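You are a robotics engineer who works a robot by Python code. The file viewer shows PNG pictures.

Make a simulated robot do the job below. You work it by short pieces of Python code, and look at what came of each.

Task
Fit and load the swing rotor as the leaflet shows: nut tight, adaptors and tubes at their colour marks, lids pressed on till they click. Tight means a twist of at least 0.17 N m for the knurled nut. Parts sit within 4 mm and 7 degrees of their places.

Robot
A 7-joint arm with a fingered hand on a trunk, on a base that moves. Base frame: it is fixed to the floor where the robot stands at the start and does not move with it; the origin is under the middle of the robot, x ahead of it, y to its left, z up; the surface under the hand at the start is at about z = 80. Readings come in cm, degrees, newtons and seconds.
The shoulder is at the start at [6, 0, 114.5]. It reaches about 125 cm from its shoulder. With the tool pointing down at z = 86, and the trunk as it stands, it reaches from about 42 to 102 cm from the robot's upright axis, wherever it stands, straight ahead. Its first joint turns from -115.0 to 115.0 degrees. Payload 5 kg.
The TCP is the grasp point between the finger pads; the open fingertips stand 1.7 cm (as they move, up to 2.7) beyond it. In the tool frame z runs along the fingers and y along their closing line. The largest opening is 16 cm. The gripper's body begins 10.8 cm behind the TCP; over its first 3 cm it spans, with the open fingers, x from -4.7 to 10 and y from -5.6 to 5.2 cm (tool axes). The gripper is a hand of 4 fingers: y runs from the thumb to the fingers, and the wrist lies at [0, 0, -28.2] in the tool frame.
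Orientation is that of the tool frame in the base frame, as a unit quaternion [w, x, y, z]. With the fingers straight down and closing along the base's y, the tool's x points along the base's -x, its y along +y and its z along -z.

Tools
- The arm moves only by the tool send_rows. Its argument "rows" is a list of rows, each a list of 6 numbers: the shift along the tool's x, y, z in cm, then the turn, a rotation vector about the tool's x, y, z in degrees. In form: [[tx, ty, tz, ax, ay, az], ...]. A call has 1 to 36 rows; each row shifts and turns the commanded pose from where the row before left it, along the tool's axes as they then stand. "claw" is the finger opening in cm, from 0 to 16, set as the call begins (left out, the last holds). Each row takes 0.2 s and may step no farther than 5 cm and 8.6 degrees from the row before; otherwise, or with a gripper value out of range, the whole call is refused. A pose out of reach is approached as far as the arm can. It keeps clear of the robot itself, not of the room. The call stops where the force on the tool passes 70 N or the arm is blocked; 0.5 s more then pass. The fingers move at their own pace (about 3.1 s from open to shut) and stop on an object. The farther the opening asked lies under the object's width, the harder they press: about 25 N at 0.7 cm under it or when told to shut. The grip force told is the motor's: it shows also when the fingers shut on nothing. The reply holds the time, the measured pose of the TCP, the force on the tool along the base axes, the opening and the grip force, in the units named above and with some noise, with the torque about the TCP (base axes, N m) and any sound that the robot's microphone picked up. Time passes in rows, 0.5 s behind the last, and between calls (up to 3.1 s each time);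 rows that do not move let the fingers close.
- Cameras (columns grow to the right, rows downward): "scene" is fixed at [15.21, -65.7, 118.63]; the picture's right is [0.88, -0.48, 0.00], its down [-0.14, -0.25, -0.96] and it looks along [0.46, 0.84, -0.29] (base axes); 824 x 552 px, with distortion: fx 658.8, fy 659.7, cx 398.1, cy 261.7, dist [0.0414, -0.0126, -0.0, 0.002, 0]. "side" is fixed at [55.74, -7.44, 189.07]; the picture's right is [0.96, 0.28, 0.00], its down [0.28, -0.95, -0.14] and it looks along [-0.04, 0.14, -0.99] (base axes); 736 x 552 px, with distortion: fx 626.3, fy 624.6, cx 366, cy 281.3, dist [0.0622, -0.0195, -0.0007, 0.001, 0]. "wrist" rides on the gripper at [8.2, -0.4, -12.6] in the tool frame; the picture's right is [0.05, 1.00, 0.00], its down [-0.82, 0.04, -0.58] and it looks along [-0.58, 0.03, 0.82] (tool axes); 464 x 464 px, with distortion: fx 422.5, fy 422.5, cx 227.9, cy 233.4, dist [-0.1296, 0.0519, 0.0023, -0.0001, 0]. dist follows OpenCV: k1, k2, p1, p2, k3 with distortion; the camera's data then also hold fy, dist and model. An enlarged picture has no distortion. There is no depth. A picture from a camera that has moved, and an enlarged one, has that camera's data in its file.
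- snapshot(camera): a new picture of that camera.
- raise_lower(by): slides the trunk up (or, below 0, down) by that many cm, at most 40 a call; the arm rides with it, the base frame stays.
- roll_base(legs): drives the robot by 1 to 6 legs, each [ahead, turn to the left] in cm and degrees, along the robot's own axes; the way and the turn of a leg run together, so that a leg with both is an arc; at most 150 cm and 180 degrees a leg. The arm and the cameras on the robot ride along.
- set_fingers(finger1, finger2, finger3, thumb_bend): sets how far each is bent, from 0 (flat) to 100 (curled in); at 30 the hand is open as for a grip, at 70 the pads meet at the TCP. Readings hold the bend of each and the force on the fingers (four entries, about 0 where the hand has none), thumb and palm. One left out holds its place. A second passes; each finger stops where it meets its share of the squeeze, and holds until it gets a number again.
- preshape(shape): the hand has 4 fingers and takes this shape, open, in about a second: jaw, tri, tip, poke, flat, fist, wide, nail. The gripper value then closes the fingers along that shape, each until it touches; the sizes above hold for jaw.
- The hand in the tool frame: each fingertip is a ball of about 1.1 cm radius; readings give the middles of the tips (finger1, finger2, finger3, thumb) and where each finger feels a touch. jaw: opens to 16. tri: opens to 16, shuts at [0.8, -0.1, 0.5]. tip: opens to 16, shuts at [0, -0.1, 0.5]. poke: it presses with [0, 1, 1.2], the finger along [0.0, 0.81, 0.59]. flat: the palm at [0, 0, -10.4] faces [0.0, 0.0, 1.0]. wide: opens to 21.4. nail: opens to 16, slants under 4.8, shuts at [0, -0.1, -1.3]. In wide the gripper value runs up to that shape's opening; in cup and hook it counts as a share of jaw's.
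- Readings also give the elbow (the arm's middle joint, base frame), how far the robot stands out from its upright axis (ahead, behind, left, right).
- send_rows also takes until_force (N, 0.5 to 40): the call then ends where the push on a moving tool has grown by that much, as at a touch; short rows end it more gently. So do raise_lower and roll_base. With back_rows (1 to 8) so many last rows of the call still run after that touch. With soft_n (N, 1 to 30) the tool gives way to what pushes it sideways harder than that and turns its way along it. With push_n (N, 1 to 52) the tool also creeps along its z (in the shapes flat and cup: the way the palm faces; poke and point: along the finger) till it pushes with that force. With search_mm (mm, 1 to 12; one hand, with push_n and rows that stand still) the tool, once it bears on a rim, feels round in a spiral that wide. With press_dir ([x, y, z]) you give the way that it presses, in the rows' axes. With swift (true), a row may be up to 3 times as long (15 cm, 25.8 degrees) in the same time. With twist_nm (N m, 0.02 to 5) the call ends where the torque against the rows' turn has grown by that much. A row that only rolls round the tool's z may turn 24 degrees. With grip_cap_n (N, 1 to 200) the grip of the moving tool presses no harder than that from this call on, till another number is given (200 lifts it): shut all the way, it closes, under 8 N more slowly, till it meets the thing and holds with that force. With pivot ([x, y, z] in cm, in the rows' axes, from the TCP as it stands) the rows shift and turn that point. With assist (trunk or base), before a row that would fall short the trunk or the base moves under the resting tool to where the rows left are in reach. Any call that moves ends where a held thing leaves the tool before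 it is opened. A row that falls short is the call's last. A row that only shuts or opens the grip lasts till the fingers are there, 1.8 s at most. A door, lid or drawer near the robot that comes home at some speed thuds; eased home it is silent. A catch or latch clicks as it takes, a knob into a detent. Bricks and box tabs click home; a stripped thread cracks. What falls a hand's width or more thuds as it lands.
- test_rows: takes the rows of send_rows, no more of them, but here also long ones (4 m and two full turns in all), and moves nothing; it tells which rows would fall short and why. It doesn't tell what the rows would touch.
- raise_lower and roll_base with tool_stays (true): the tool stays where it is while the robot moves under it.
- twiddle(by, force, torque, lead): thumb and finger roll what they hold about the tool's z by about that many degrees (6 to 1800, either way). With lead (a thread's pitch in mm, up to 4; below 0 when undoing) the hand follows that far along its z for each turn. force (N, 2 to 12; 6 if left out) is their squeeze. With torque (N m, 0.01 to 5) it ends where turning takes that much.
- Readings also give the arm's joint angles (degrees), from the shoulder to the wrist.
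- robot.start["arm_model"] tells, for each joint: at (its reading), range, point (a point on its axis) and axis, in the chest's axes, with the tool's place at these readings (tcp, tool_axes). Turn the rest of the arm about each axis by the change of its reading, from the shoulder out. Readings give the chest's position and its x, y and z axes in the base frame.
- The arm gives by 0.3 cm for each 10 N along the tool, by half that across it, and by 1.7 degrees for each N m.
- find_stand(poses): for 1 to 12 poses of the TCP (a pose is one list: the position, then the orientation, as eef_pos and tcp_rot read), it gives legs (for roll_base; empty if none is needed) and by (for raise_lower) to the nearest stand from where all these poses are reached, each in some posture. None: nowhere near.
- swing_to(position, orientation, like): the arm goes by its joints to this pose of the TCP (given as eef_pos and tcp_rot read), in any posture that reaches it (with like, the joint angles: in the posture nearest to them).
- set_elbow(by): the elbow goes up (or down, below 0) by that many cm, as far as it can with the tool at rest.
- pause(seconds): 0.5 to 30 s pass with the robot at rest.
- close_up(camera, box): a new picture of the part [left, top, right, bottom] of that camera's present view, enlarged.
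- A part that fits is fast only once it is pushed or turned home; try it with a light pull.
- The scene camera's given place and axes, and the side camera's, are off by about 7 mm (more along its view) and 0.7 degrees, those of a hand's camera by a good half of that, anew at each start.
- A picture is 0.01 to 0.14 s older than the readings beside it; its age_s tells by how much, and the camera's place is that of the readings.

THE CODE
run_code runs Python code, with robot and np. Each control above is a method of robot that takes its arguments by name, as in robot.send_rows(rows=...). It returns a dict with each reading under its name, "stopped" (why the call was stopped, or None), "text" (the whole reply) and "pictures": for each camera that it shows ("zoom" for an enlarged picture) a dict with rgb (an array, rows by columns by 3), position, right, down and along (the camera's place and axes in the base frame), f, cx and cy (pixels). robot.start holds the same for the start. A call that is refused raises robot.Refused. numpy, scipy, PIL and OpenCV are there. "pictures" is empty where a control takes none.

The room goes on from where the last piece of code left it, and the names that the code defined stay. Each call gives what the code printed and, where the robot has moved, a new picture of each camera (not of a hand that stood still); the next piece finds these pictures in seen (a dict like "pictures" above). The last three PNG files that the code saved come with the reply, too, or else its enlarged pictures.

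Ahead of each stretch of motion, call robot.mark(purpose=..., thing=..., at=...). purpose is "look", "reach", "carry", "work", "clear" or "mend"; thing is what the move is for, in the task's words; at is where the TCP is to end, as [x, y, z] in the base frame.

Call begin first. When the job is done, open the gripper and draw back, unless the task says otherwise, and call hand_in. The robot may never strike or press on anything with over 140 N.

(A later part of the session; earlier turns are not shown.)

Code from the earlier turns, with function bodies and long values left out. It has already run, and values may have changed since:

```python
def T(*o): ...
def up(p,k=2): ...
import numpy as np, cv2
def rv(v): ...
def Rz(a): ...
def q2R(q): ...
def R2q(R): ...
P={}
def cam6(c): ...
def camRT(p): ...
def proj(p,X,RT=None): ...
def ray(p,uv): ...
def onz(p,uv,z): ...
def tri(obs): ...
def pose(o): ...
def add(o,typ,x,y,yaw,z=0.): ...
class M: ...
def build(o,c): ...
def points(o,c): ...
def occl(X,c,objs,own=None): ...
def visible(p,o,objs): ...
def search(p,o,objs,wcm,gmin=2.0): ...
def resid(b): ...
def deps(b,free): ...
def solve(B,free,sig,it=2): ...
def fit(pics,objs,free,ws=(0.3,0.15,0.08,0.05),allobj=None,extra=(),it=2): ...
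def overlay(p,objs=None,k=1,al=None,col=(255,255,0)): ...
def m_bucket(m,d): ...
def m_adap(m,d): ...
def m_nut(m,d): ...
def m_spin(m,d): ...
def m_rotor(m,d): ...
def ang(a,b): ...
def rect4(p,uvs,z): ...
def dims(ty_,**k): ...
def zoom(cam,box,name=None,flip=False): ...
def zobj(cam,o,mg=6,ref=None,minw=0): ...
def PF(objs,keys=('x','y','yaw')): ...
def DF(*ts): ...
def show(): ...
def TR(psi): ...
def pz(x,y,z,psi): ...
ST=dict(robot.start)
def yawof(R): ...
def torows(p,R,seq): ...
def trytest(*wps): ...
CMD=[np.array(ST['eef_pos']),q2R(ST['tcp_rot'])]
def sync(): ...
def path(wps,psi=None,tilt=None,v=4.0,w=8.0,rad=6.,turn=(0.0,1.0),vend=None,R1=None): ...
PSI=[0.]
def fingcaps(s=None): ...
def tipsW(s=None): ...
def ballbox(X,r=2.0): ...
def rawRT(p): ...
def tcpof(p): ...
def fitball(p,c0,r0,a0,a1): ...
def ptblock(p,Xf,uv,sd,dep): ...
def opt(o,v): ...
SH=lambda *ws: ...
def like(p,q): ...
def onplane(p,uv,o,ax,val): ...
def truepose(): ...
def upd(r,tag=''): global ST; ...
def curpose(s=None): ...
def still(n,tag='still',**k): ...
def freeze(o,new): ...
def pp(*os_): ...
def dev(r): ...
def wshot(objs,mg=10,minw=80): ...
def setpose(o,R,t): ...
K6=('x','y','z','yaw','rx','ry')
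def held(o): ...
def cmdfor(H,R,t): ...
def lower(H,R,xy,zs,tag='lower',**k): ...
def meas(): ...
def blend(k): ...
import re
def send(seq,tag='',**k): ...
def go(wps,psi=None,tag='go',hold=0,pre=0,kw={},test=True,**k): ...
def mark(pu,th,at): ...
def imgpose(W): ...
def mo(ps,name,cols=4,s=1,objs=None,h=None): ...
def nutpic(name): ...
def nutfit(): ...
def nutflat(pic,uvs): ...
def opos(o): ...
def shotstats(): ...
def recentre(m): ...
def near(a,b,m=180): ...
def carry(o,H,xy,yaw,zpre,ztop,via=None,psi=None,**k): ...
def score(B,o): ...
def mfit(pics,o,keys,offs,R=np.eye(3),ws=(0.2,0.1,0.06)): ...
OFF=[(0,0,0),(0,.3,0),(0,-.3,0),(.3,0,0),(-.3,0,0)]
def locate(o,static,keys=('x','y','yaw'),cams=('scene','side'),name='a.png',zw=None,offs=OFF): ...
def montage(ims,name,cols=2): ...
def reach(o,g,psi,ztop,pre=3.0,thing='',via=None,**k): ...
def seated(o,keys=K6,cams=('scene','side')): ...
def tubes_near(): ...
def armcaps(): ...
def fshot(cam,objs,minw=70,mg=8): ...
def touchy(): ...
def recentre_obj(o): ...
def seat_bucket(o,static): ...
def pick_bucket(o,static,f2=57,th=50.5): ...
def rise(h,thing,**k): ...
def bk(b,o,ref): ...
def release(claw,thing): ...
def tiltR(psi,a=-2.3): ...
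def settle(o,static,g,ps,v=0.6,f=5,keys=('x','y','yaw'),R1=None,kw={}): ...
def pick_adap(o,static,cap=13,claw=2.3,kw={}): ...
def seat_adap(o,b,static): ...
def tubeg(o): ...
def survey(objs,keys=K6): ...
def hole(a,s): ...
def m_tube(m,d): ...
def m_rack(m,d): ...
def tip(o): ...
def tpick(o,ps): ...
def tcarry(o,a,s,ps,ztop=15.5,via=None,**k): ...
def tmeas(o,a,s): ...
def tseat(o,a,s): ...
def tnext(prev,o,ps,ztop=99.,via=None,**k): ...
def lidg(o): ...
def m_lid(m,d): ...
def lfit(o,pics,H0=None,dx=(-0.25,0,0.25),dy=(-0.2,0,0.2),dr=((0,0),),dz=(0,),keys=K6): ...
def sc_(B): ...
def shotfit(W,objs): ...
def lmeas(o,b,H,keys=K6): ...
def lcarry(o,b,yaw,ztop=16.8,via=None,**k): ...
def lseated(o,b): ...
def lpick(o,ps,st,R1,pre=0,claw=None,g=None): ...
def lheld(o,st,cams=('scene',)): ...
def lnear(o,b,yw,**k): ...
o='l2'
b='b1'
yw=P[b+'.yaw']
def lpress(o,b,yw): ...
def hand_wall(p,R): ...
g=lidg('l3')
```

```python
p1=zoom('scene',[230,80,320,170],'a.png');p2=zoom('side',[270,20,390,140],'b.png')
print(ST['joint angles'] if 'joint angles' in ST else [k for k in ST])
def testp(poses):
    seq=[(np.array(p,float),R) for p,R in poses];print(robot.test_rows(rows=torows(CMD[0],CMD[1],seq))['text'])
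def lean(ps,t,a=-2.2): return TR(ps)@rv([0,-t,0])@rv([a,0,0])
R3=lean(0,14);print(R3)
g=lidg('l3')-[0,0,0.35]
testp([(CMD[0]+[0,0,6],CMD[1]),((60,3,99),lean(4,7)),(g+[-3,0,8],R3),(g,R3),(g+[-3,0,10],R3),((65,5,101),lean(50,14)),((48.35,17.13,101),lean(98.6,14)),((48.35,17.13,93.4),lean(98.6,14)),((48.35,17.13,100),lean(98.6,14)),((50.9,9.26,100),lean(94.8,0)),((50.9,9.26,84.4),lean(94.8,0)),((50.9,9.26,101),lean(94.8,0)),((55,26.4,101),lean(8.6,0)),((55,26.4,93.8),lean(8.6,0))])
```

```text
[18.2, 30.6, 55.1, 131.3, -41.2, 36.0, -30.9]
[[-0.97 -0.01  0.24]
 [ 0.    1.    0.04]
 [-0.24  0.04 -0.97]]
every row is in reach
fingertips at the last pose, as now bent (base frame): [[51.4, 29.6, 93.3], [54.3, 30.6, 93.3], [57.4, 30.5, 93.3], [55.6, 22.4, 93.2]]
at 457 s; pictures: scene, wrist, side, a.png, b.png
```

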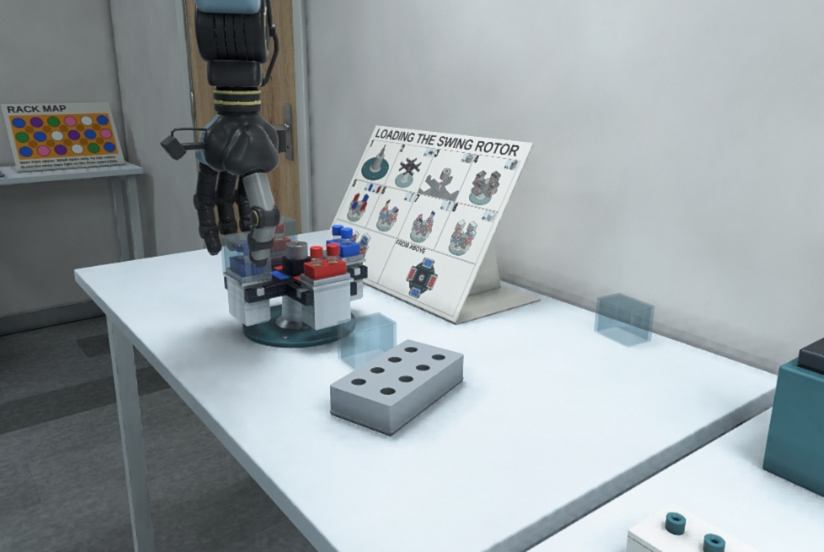

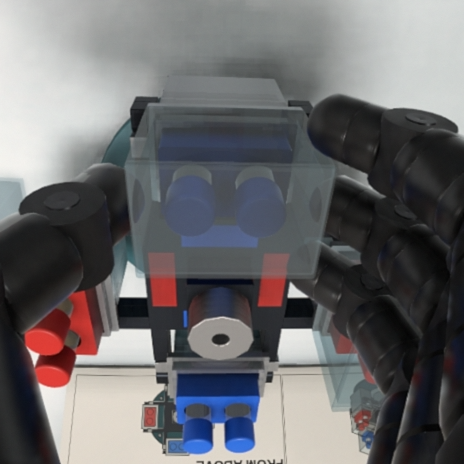

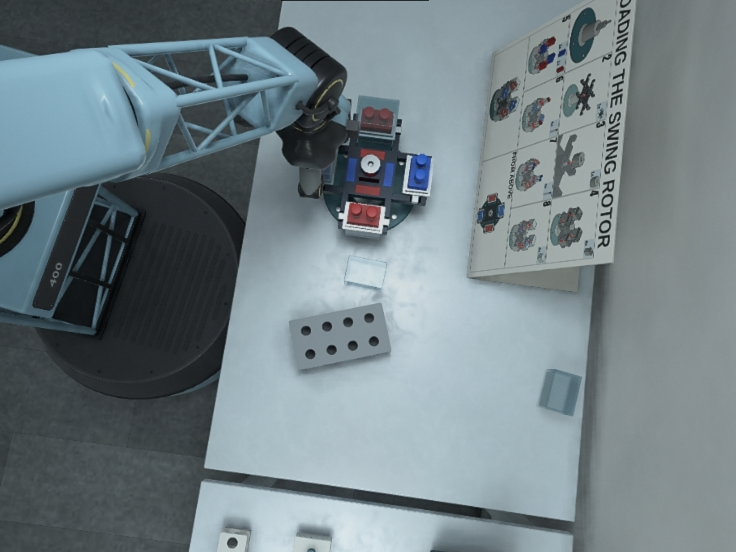

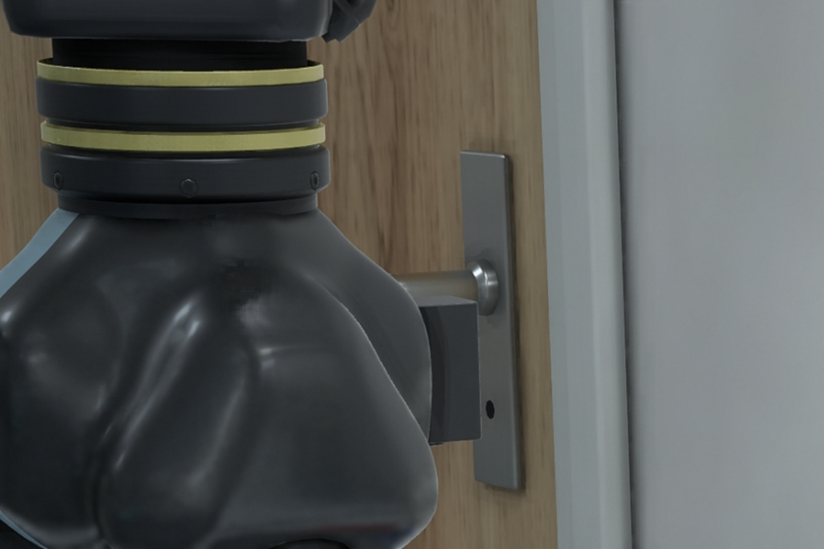

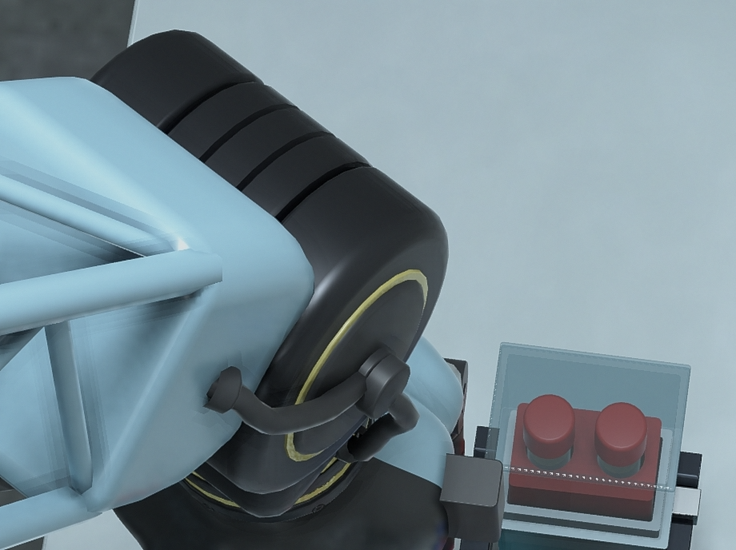

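```python
X,e=tri([(p1,(478,302)),(p2,(499,508))]);print(X,e,CMD[1].T@(X-CMD[0]))
t_,d_=ray(p1,(480,438));s_=((X[:2]-t_[:2])@d_[:2])/(d_[:2]@d_[:2]);Xb=t_+s_*d_;print(Xb,CMD[1].T@(Xb-CMD[0]))
p3=zoom('side',[500,330,660,450],'a.png');p4=zoom('scene',[540,250,720,370],'b.png')
for u_ in(91,92,93.1):
    for p_,nm in((p3,'side'),(p4,'scene')):
        pts=[[ (u_-0.146*y)/0.989,y,P['table']] for y in(-6,-1,4)];print(u_,nm,proj(p_,pts).round(0).tolist())
```

```text
[ 45.77  23.4  109.32] [0.04, 0.04] [ -6.48  -0.58 -15.51]
[ 45.65  23.44 106.32] [ -6.35  -0.64 -12.51]
91 side [[371.0, 461.0], [382.0, 323.0], [394.0, 187.0]]
91 scene [[633.0, 417.0], [490.0, 368.0], [358.0, 323.0]]
92 side [[397.0, 468.0], [409.0, 330.0], [420.0, 194.0]]
92 scene [[655.0, 411.0], [512.0, 363.0], [380.0, 318.0]]
93.1 side [[427.0, 477.0], [438.0, 339.0], [449.0, 203.0]]
93.1 scene [[679.0, 405.0], [536.0, 357.0], [403.0, 312.0]]
at 457 s; pictures: a.png, b.png
```

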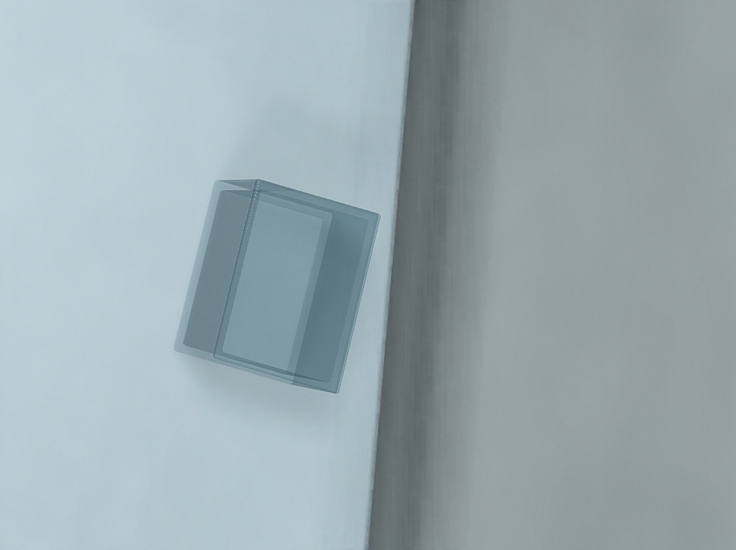

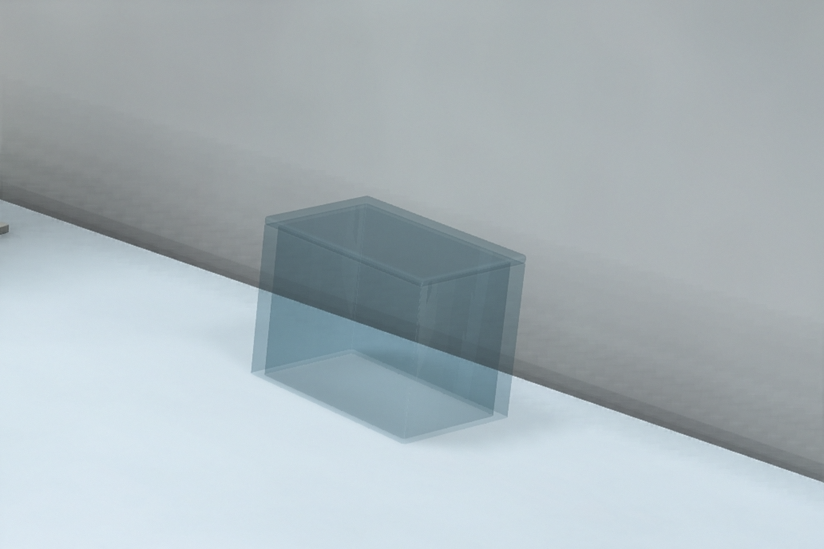

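```python
release(7.9,'lid')
o='l3';ps=P[o+'.yaw']-90;R3=lean(ps,10,-2.2);g=lidg(o)-[0,0,0.2];c=CMD[0].copy();mark('reach','lid',g)
r=go([(c[0],c[1],100.2),(68,3,99.5),(g[0]-0.5,g[1],95),g+[0,0,3.7]],ps,R1=R3,v=4.4,rad=7,turn=(0.15,0.75),hold=1)
f=fshot('scene',['l2'])+fshot('side',['l2']);B,sd=fit(f,['l2','b1'],PF(['l2','b1'],K6),ws=(0.1,0.07,0.05));pp('l2','b1');mo(f,'b.png',2,h=560,objs=['l2','b1'])
W,fx,p,R=locate(o,[],keys=('x','y','yaw'));CMD[0],CMD[1]=p,R
```

```text
open t 458.8 pos [39.06 23.74 93.84] psi 8.5 tilt [2.37 0.05] F [0.3, 0.0, -0.3] M [-0.01, 0.03, -0.02] gap 7.95 grip 0.0 ff [0.0, 0.0, 0.0, 0.0, 0.1, 0.0]  
   > mean force: [0.07, -0.08, 0.19]
    err [-0.16  0.08  0.  ] [ 0.11 -0.04  0.1 ]
go[18] t 462.7 pos [87.08 -1.18 87.87] psi -0.0 tilt [ 2.13 -9.63] F [-0.2, 0.2, 0.3] M [-0.02, 0.01, 0.04] gap 7.91 grip 0.2 ff [0.0, 0.0, 0.0, 0.1, 0.0, 0.1]  
    err [-0.04 -0.29 -0.01] [-0.08  0.25 -0.19]
l2 [ 39.23  23.83   9.53 -81.45   0.06   0.09]
b1 [ 39.22  23.82   3.01 -81.46  -0.05   0.07]
   scores [142, 79, 78, 77, 72]
l3 [87.17 -0.89  0.   89.91  0.    0.  ]
   inliers [('wrist', 132, 114), ('wrist', 132, 114), ('scene', 127, 127)] shot [-0.03  0.02  0.09 -0.03 -0.02 -0.01]
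   tcp [87.16 -1.21 87.83] cmd err [-0.01 -0.22 -0.06] [-0.03  0.25 -0.14] obj in tool [1.32 0.03 7.81]
at 463 s; pictures: scene, wrist, side, b.png, a.png
```

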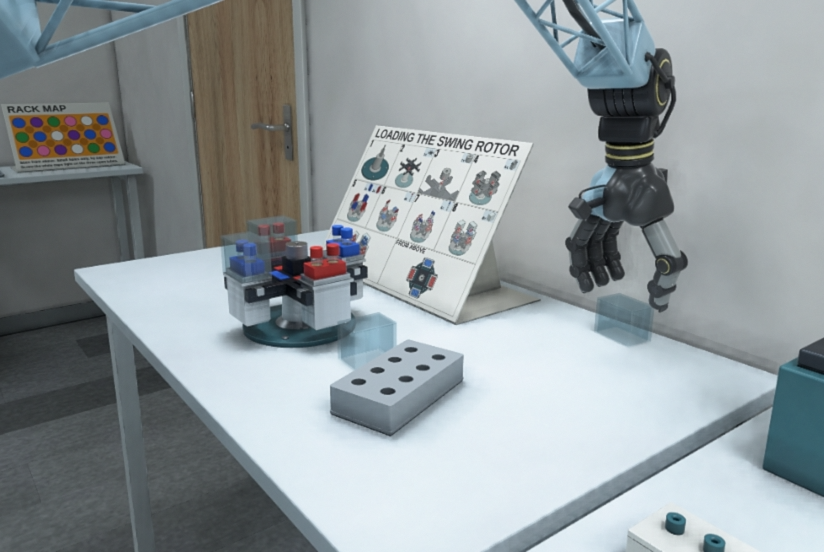

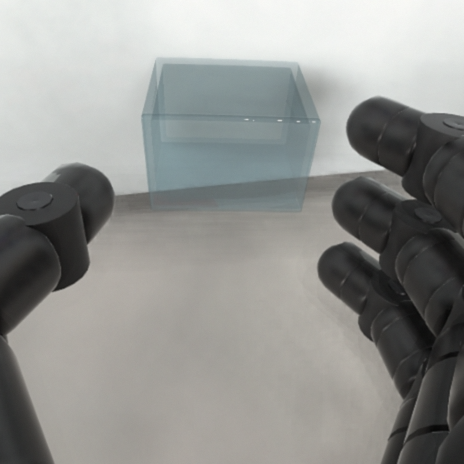

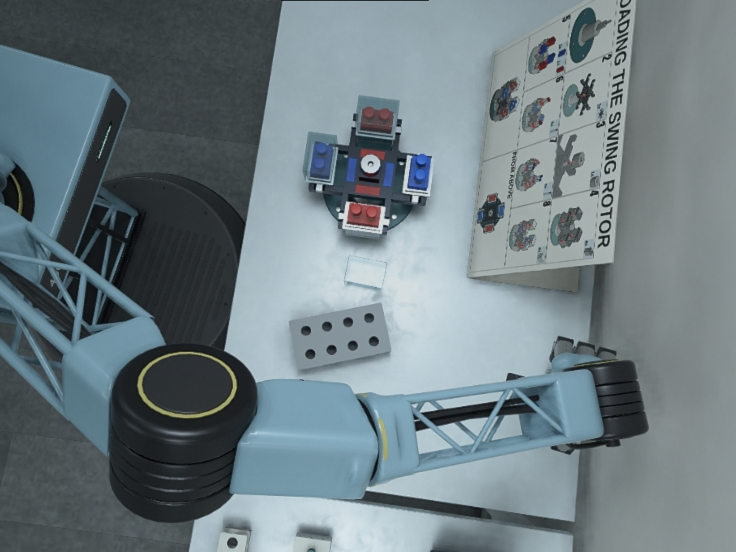

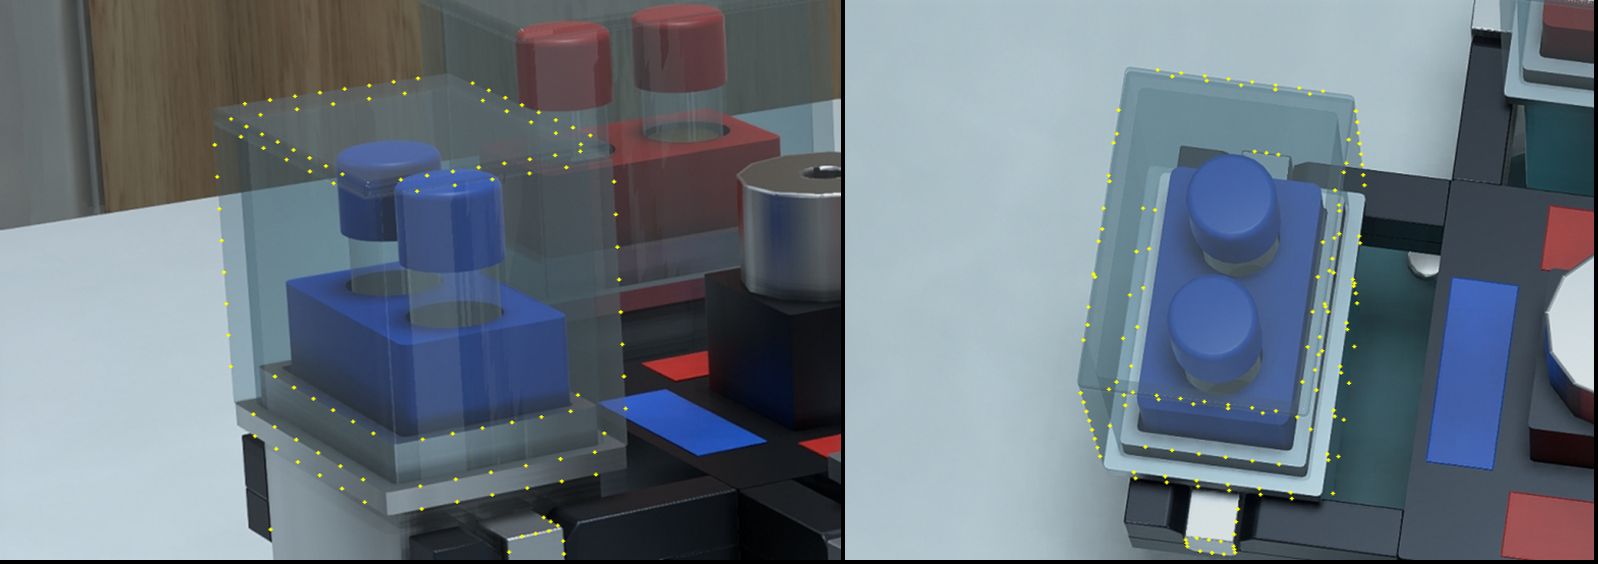

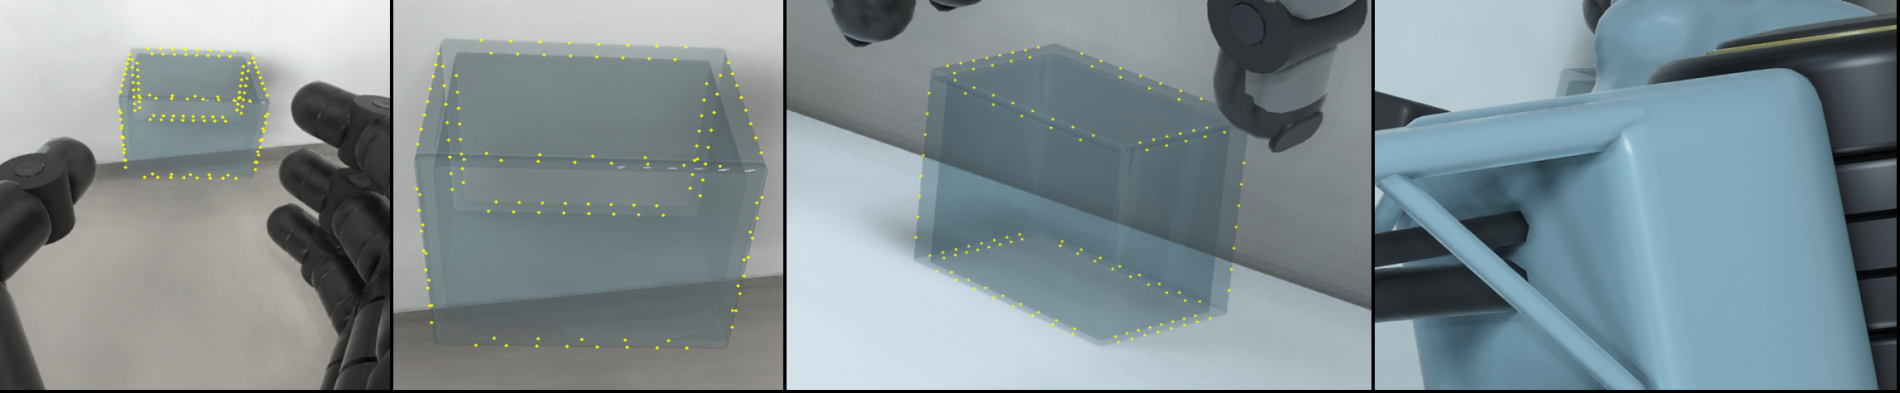

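```python
def lpick(o,ps,st,R1,g):
    t0=opos(o).copy()
    r=go([g],ps,v=0.7,R1=R1,kw=dict(until_force=4),test=False)
    W,fx,p,R=locate(o,st,cams=('scene',),offs=OFF[:1]);CMD[0],CMD[1]=p,R
    print(ST['fingertips'])
    assert not r['stopped'] and np.linalg.norm(opos(o)-t0)<0.2 and np.linalg.norm(p-g)<0.35 and max(ST['finger forces'])<0.6
    still(2,'close',claw=5.25,grip_cap_n=22);print(ST['fingertips'])
    lheld(o,st)
o='l3';ps=P[o+'.yaw']-90;R3=lean(ps,10,-2.3);g=lidg(o)-[0,0,0.2]-Rz(ps)@np.array([0.1,0.12,0])
lpick(o,ps,[],R3,g)
```

```text
go[8] t 464.7 pos [86.99 -0.92 84.28] psi 0.0 tilt [  2.36 -10.49] F [-1.0, -0.2, 0.0] M [-0.02, -0.02, 0.03] gap 7.91 grip 0.1 ff [0.1, 0.0, 0.0, 0.0, 0.1, 0.0]  
    err [-0.04  0.16  0.09] [-0.01 -0.41 -0.11]
   scores [126]
l3 [87.17 -0.89  0.   90.03  0.    0.  ]
   inliers [('wrist', 132, 87), ('wrist', 132, 109), ('scene', 123, 114)] shot [ 0.02  0.04  0.09 -0.03  0.   -0.  ]
   tcp [87.09 -0.9  84.25] cmd err [0.03 0.05 0.02] [ 0.08 -0.36 -0.04] obj in tool [ 0.71 -0.17  4.27]
[[3.02, 4.97, 0.62], [-0.01, 5.0, 0.61], [-3.0, 4.98, 0.59], [-0.07, -5.16, 0.45]]
close t 466.2 pos [86.97 -0.9  84.28] psi 0.0 tilt [  2.37 -10.5 ] F [1.4, -0.3, -0.4] M [-0.03, 0.0, -0.03] gap 5.73 grip 19.9 ff [6.6, 8.3, 6.0, 0.1, 19.1, 0.0]  
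   > mean force: [-0.14, -0.08, 0.24]
   > touch: [[2.34, 3.38, 0.77], [0.0, 3.38, 0.65], [-2.31, 3.38, 0.4], [-0.01, -3.09, 0.34]]
    err [-0.07  0.07  0.04] [-0.08  0.11 -0.02]
[[2.95, 3.84, 0.7], [0.01, 4.24, 0.65], [-2.98, 3.74, 0.65], [-0.04, -4.11, 0.42]]
[74, 67, 64, 55, 53, 52, 49, 49, 46, 45, 43, 42]
l3 [87.12 -0.76  0.08 90.03 -0.15 -0.24]
[('wrist', 122, 72), ('wrist', 122, 87), ('scene', 114, 50)]
at 466 s; pictures: scene, wrist, side, a.png, c.png
```

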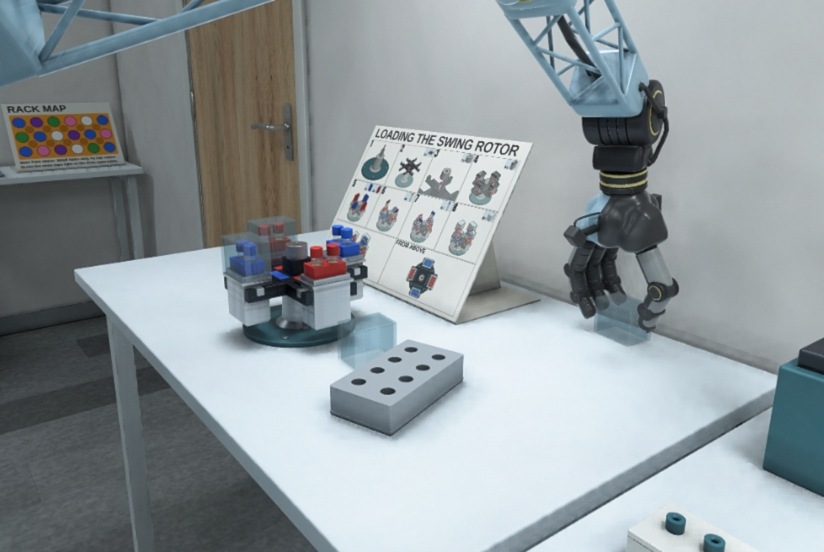

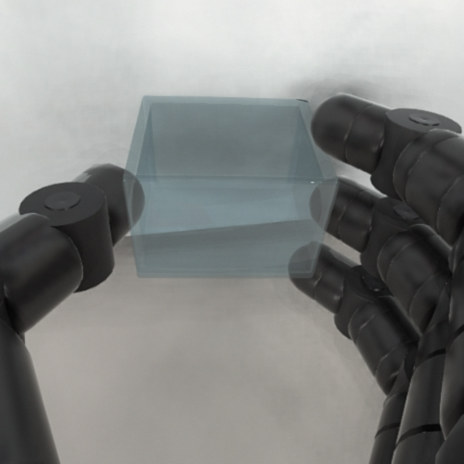

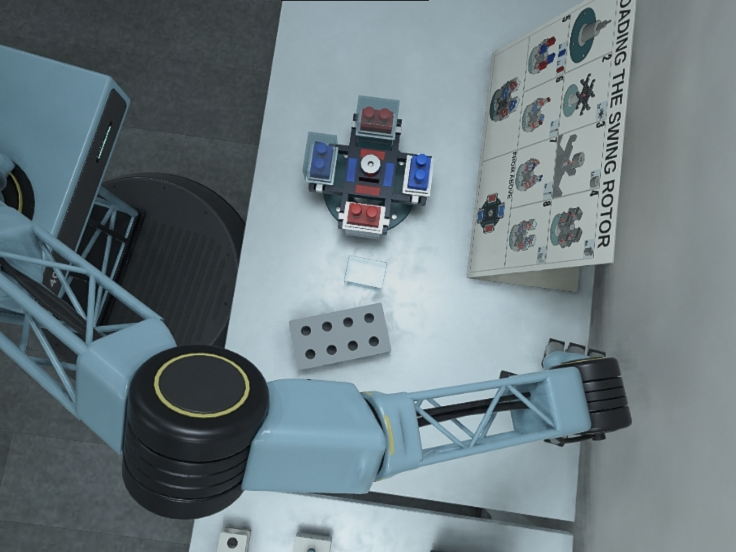

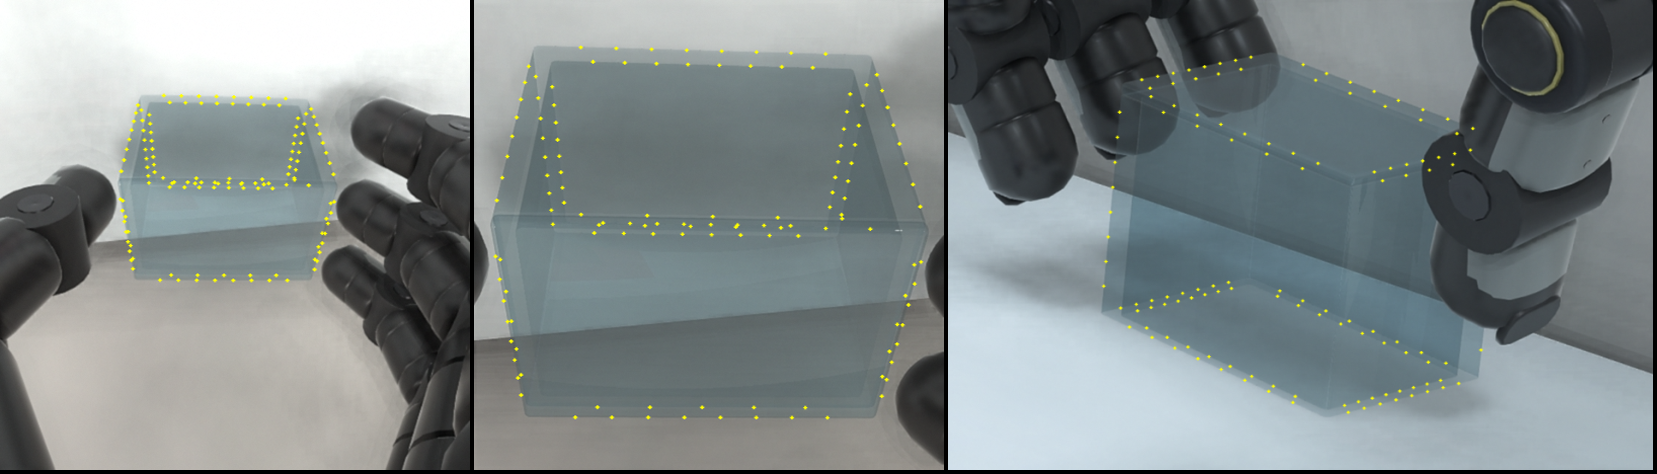

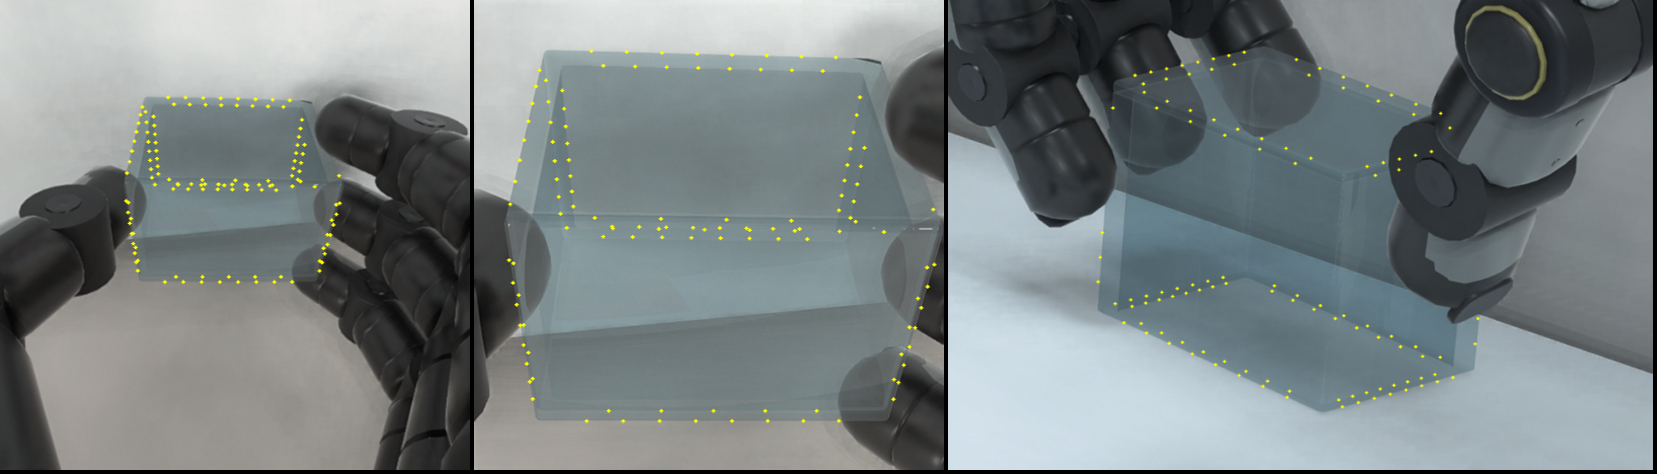

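```python
o='l3';b='b2';yw=P[b+'.yaw']+180;H=held(o);xy=opos(b)[:2];c=CMD[0].copy()
q,Q=cmdfor(H,Rz(yw),[xy[0],xy[1],P['table']+12.4]);mark('carry','lid',q-[0,0,2.9])
r=go([(c[0]-0.6,c[1],93),(68,3,101.3),(q[0],q[1],101.3),q],PSI[0]+yw-P[o+'.yaw'],R1=Q,v=3.8,rad=6,turn=(0.22,0.8),hold=1)
setpose(o,CMD[1]@H[0],CMD[0]+CMD[1]@H[1]);print(ST['joint angles'])
W,fx=lmeas(o,b,H)
```

```text
go[22] t 471.0 pos [48.55 17.07 96.66] psi 98.8 tilt [9.74 4.29] F [-1.3, 0.3, 0.6] M [-0.02, 0.0, -0.01] gap 5.73 grip 17.9 ff [5.9, 8.1, 5.5, 0.0, 16.7, 0.0]  
   > touch: [[2.37, 3.43, 0.76], [-0.06, 3.4, 0.62], [-2.25, 3.37, 0.44], [-0.03, -3.13, 0.43]]
    err [0.02 0.02 0.06] [-0.01  0.26  0.3 ]
[43.0, 53.0, 77.0, 121.0, -52.0, 55.5, -127.3]
   shot scores [675, 294, 327, 241, 635]
l3 [  48.4    17.19   12.44 -171.06   -0.03    0.21]
l3 [  48.39   17.24   12.44 -171.17    1.12    0.32]
b2 [48.35 17.13  3.    8.57  0.    0.  ]
[('wrist', 'l3', 118, 86), ('wrist', 'b2', 74, 62), ('wrist', 'l3', 118, 104), ('wrist', 'b2', 44, 42), ('wrist', 'l3', 61, 50), ('wrist', 'b2', 74, 66), ('wrist', 'l3', 8, 8), ('scene', 'l3', 96, 74)]
cmd err [0.05 0.06 0.01] [-0.02  0.09  0.21]
at 471 s; pictures: scene, wrist, side, a.png
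```

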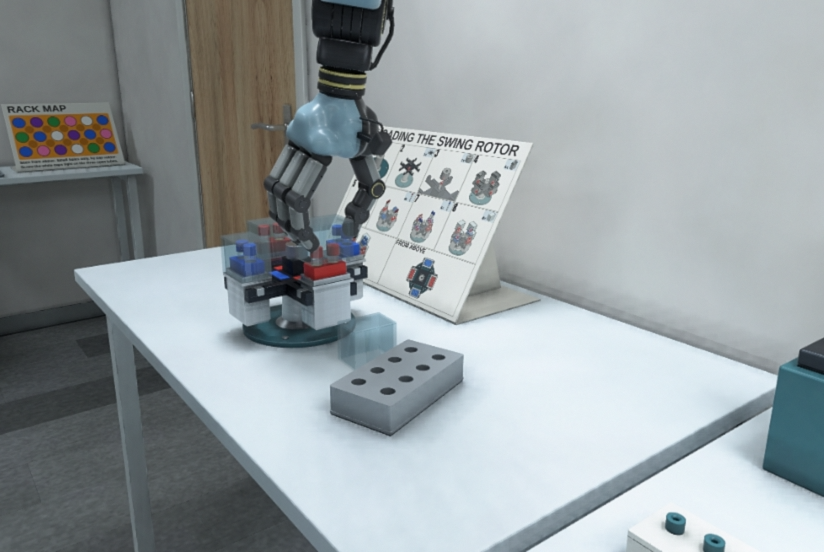

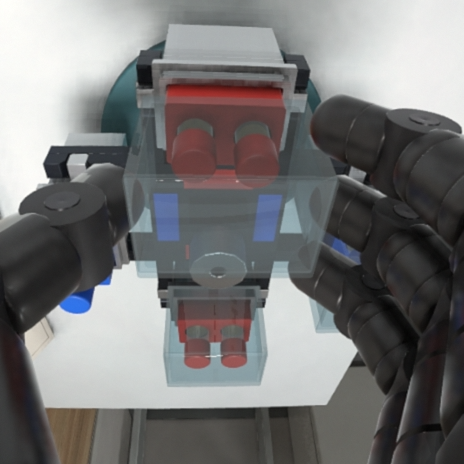

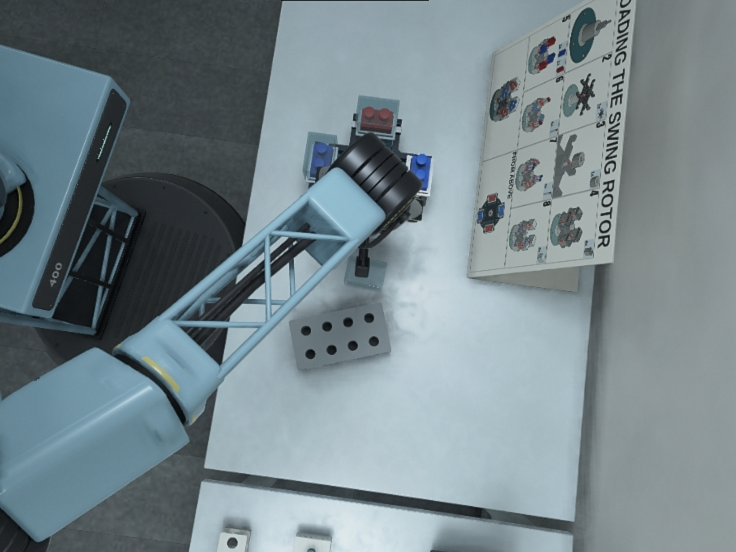

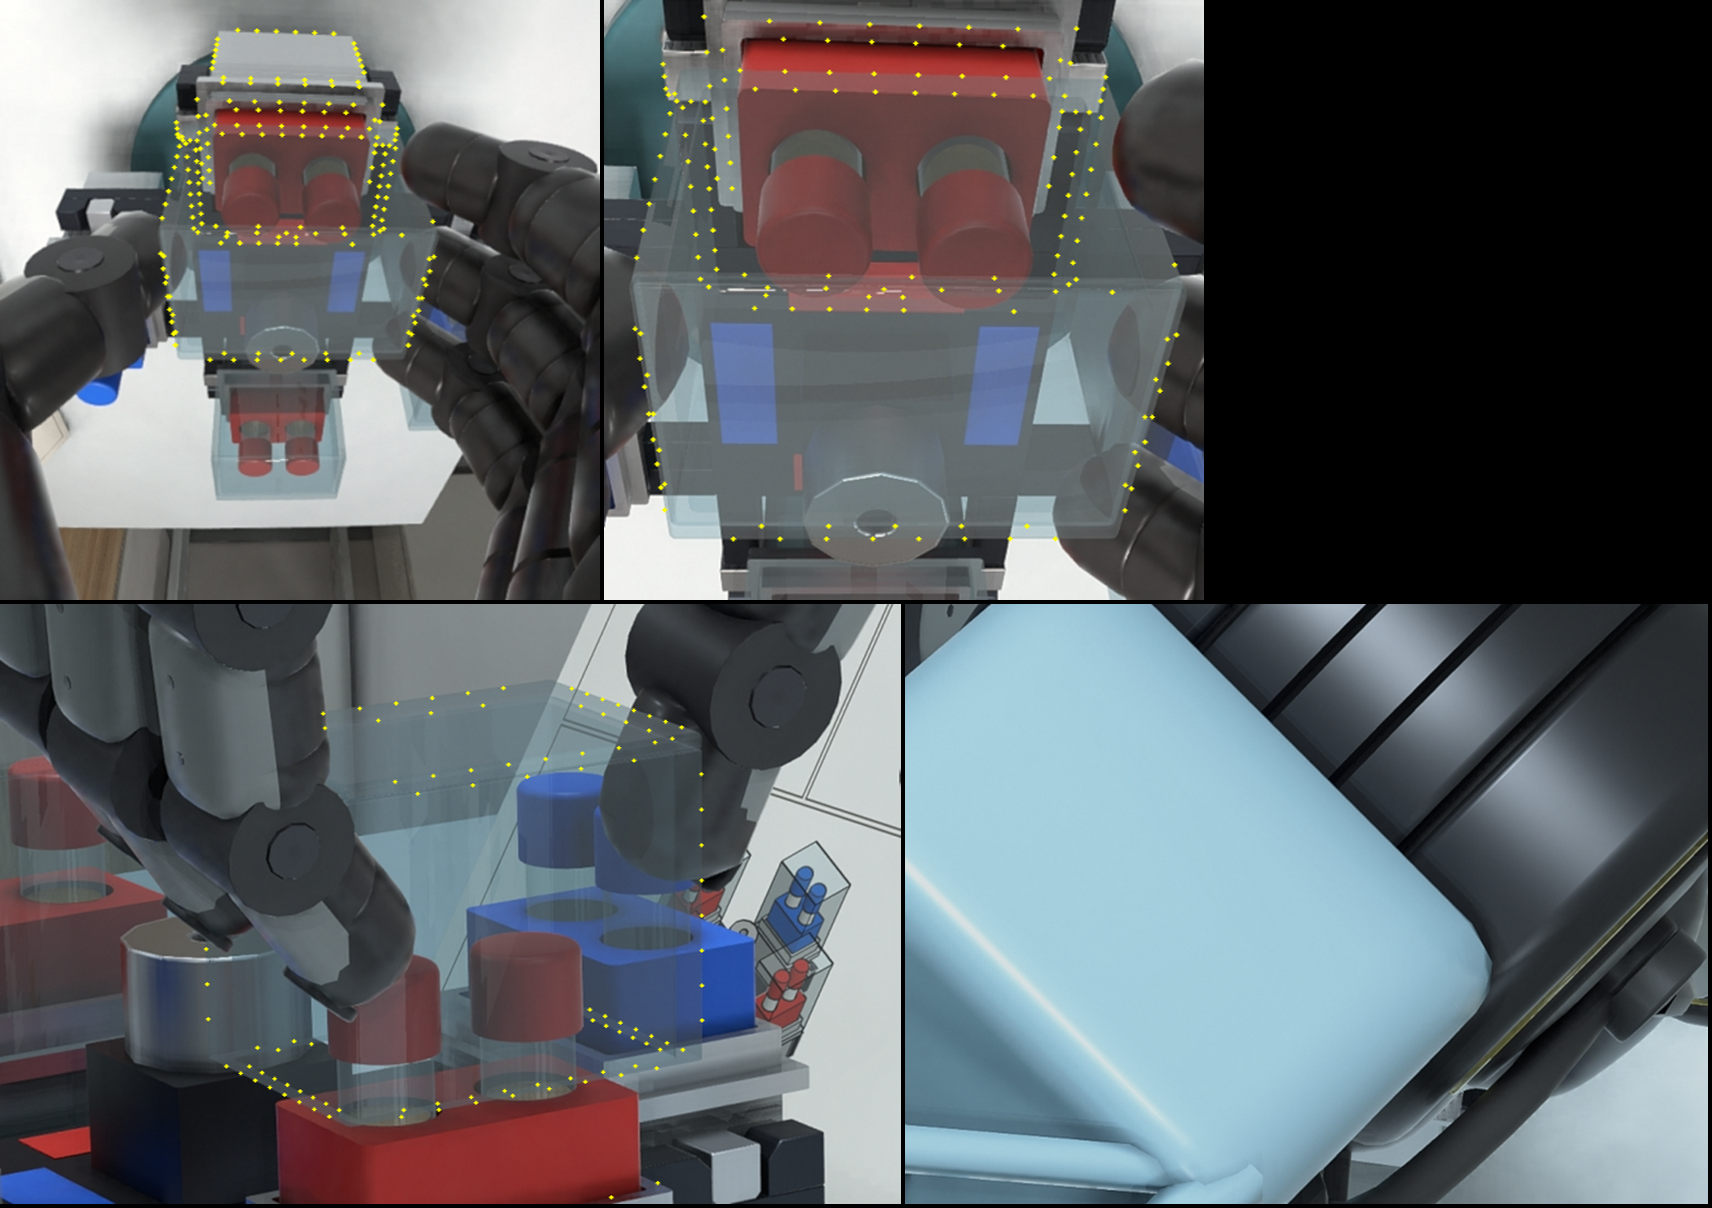

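```python
W,fx=lnear(o,b,yw)
```

```text
lower t 472.5 pos [48.52 17.05 94.64] psi 98.3 tilt [8.46 3.87] F [-0.6, -0.9, -0.4] M [0.02, 0.02, -0.02] gap 5.73 grip 17.2 ff [5.9, 8.0, 5.5, 0.1, 16.6, 0.1]  
   > touch: [[2.28, 3.34, 0.74], [-0.03, 3.4, 0.67], [-2.3, 3.38, 0.51], [0.03, -3.08, 0.42]]
    err [-0.02 -0.05  0.01] [-0.12 -0.02 -0.26]
   shot scores [622, 282, 281, 230, 288]
l3 [  48.37   17.11   10.45 -171.62   -0.23   -0.04]
l3 [  48.36   17.09   10.46 -171.53   -0.09    0.01]
b2 [48.35 17.13  3.    8.57  0.    0.  ]
[('wrist', 'l3', 107, 70), ('wrist', 'b2', 70, 54), ('wrist', 'l3', 107, 92), ('wrist', 'b2', 54, 42), ('wrist', 'l3', 70, 57), ('wrist', 'b2', 70, 59), ('wrist', 'l3', 8, 8), ('scene', 'l3', 84, 74), ('scene', 'b2', 43, 43)]
cmd err [ 0.02  0.01 -0.02] [-0.16 -0.04 -0.13]
at 473 s; pictures: scene, wrist, side, a.png
```

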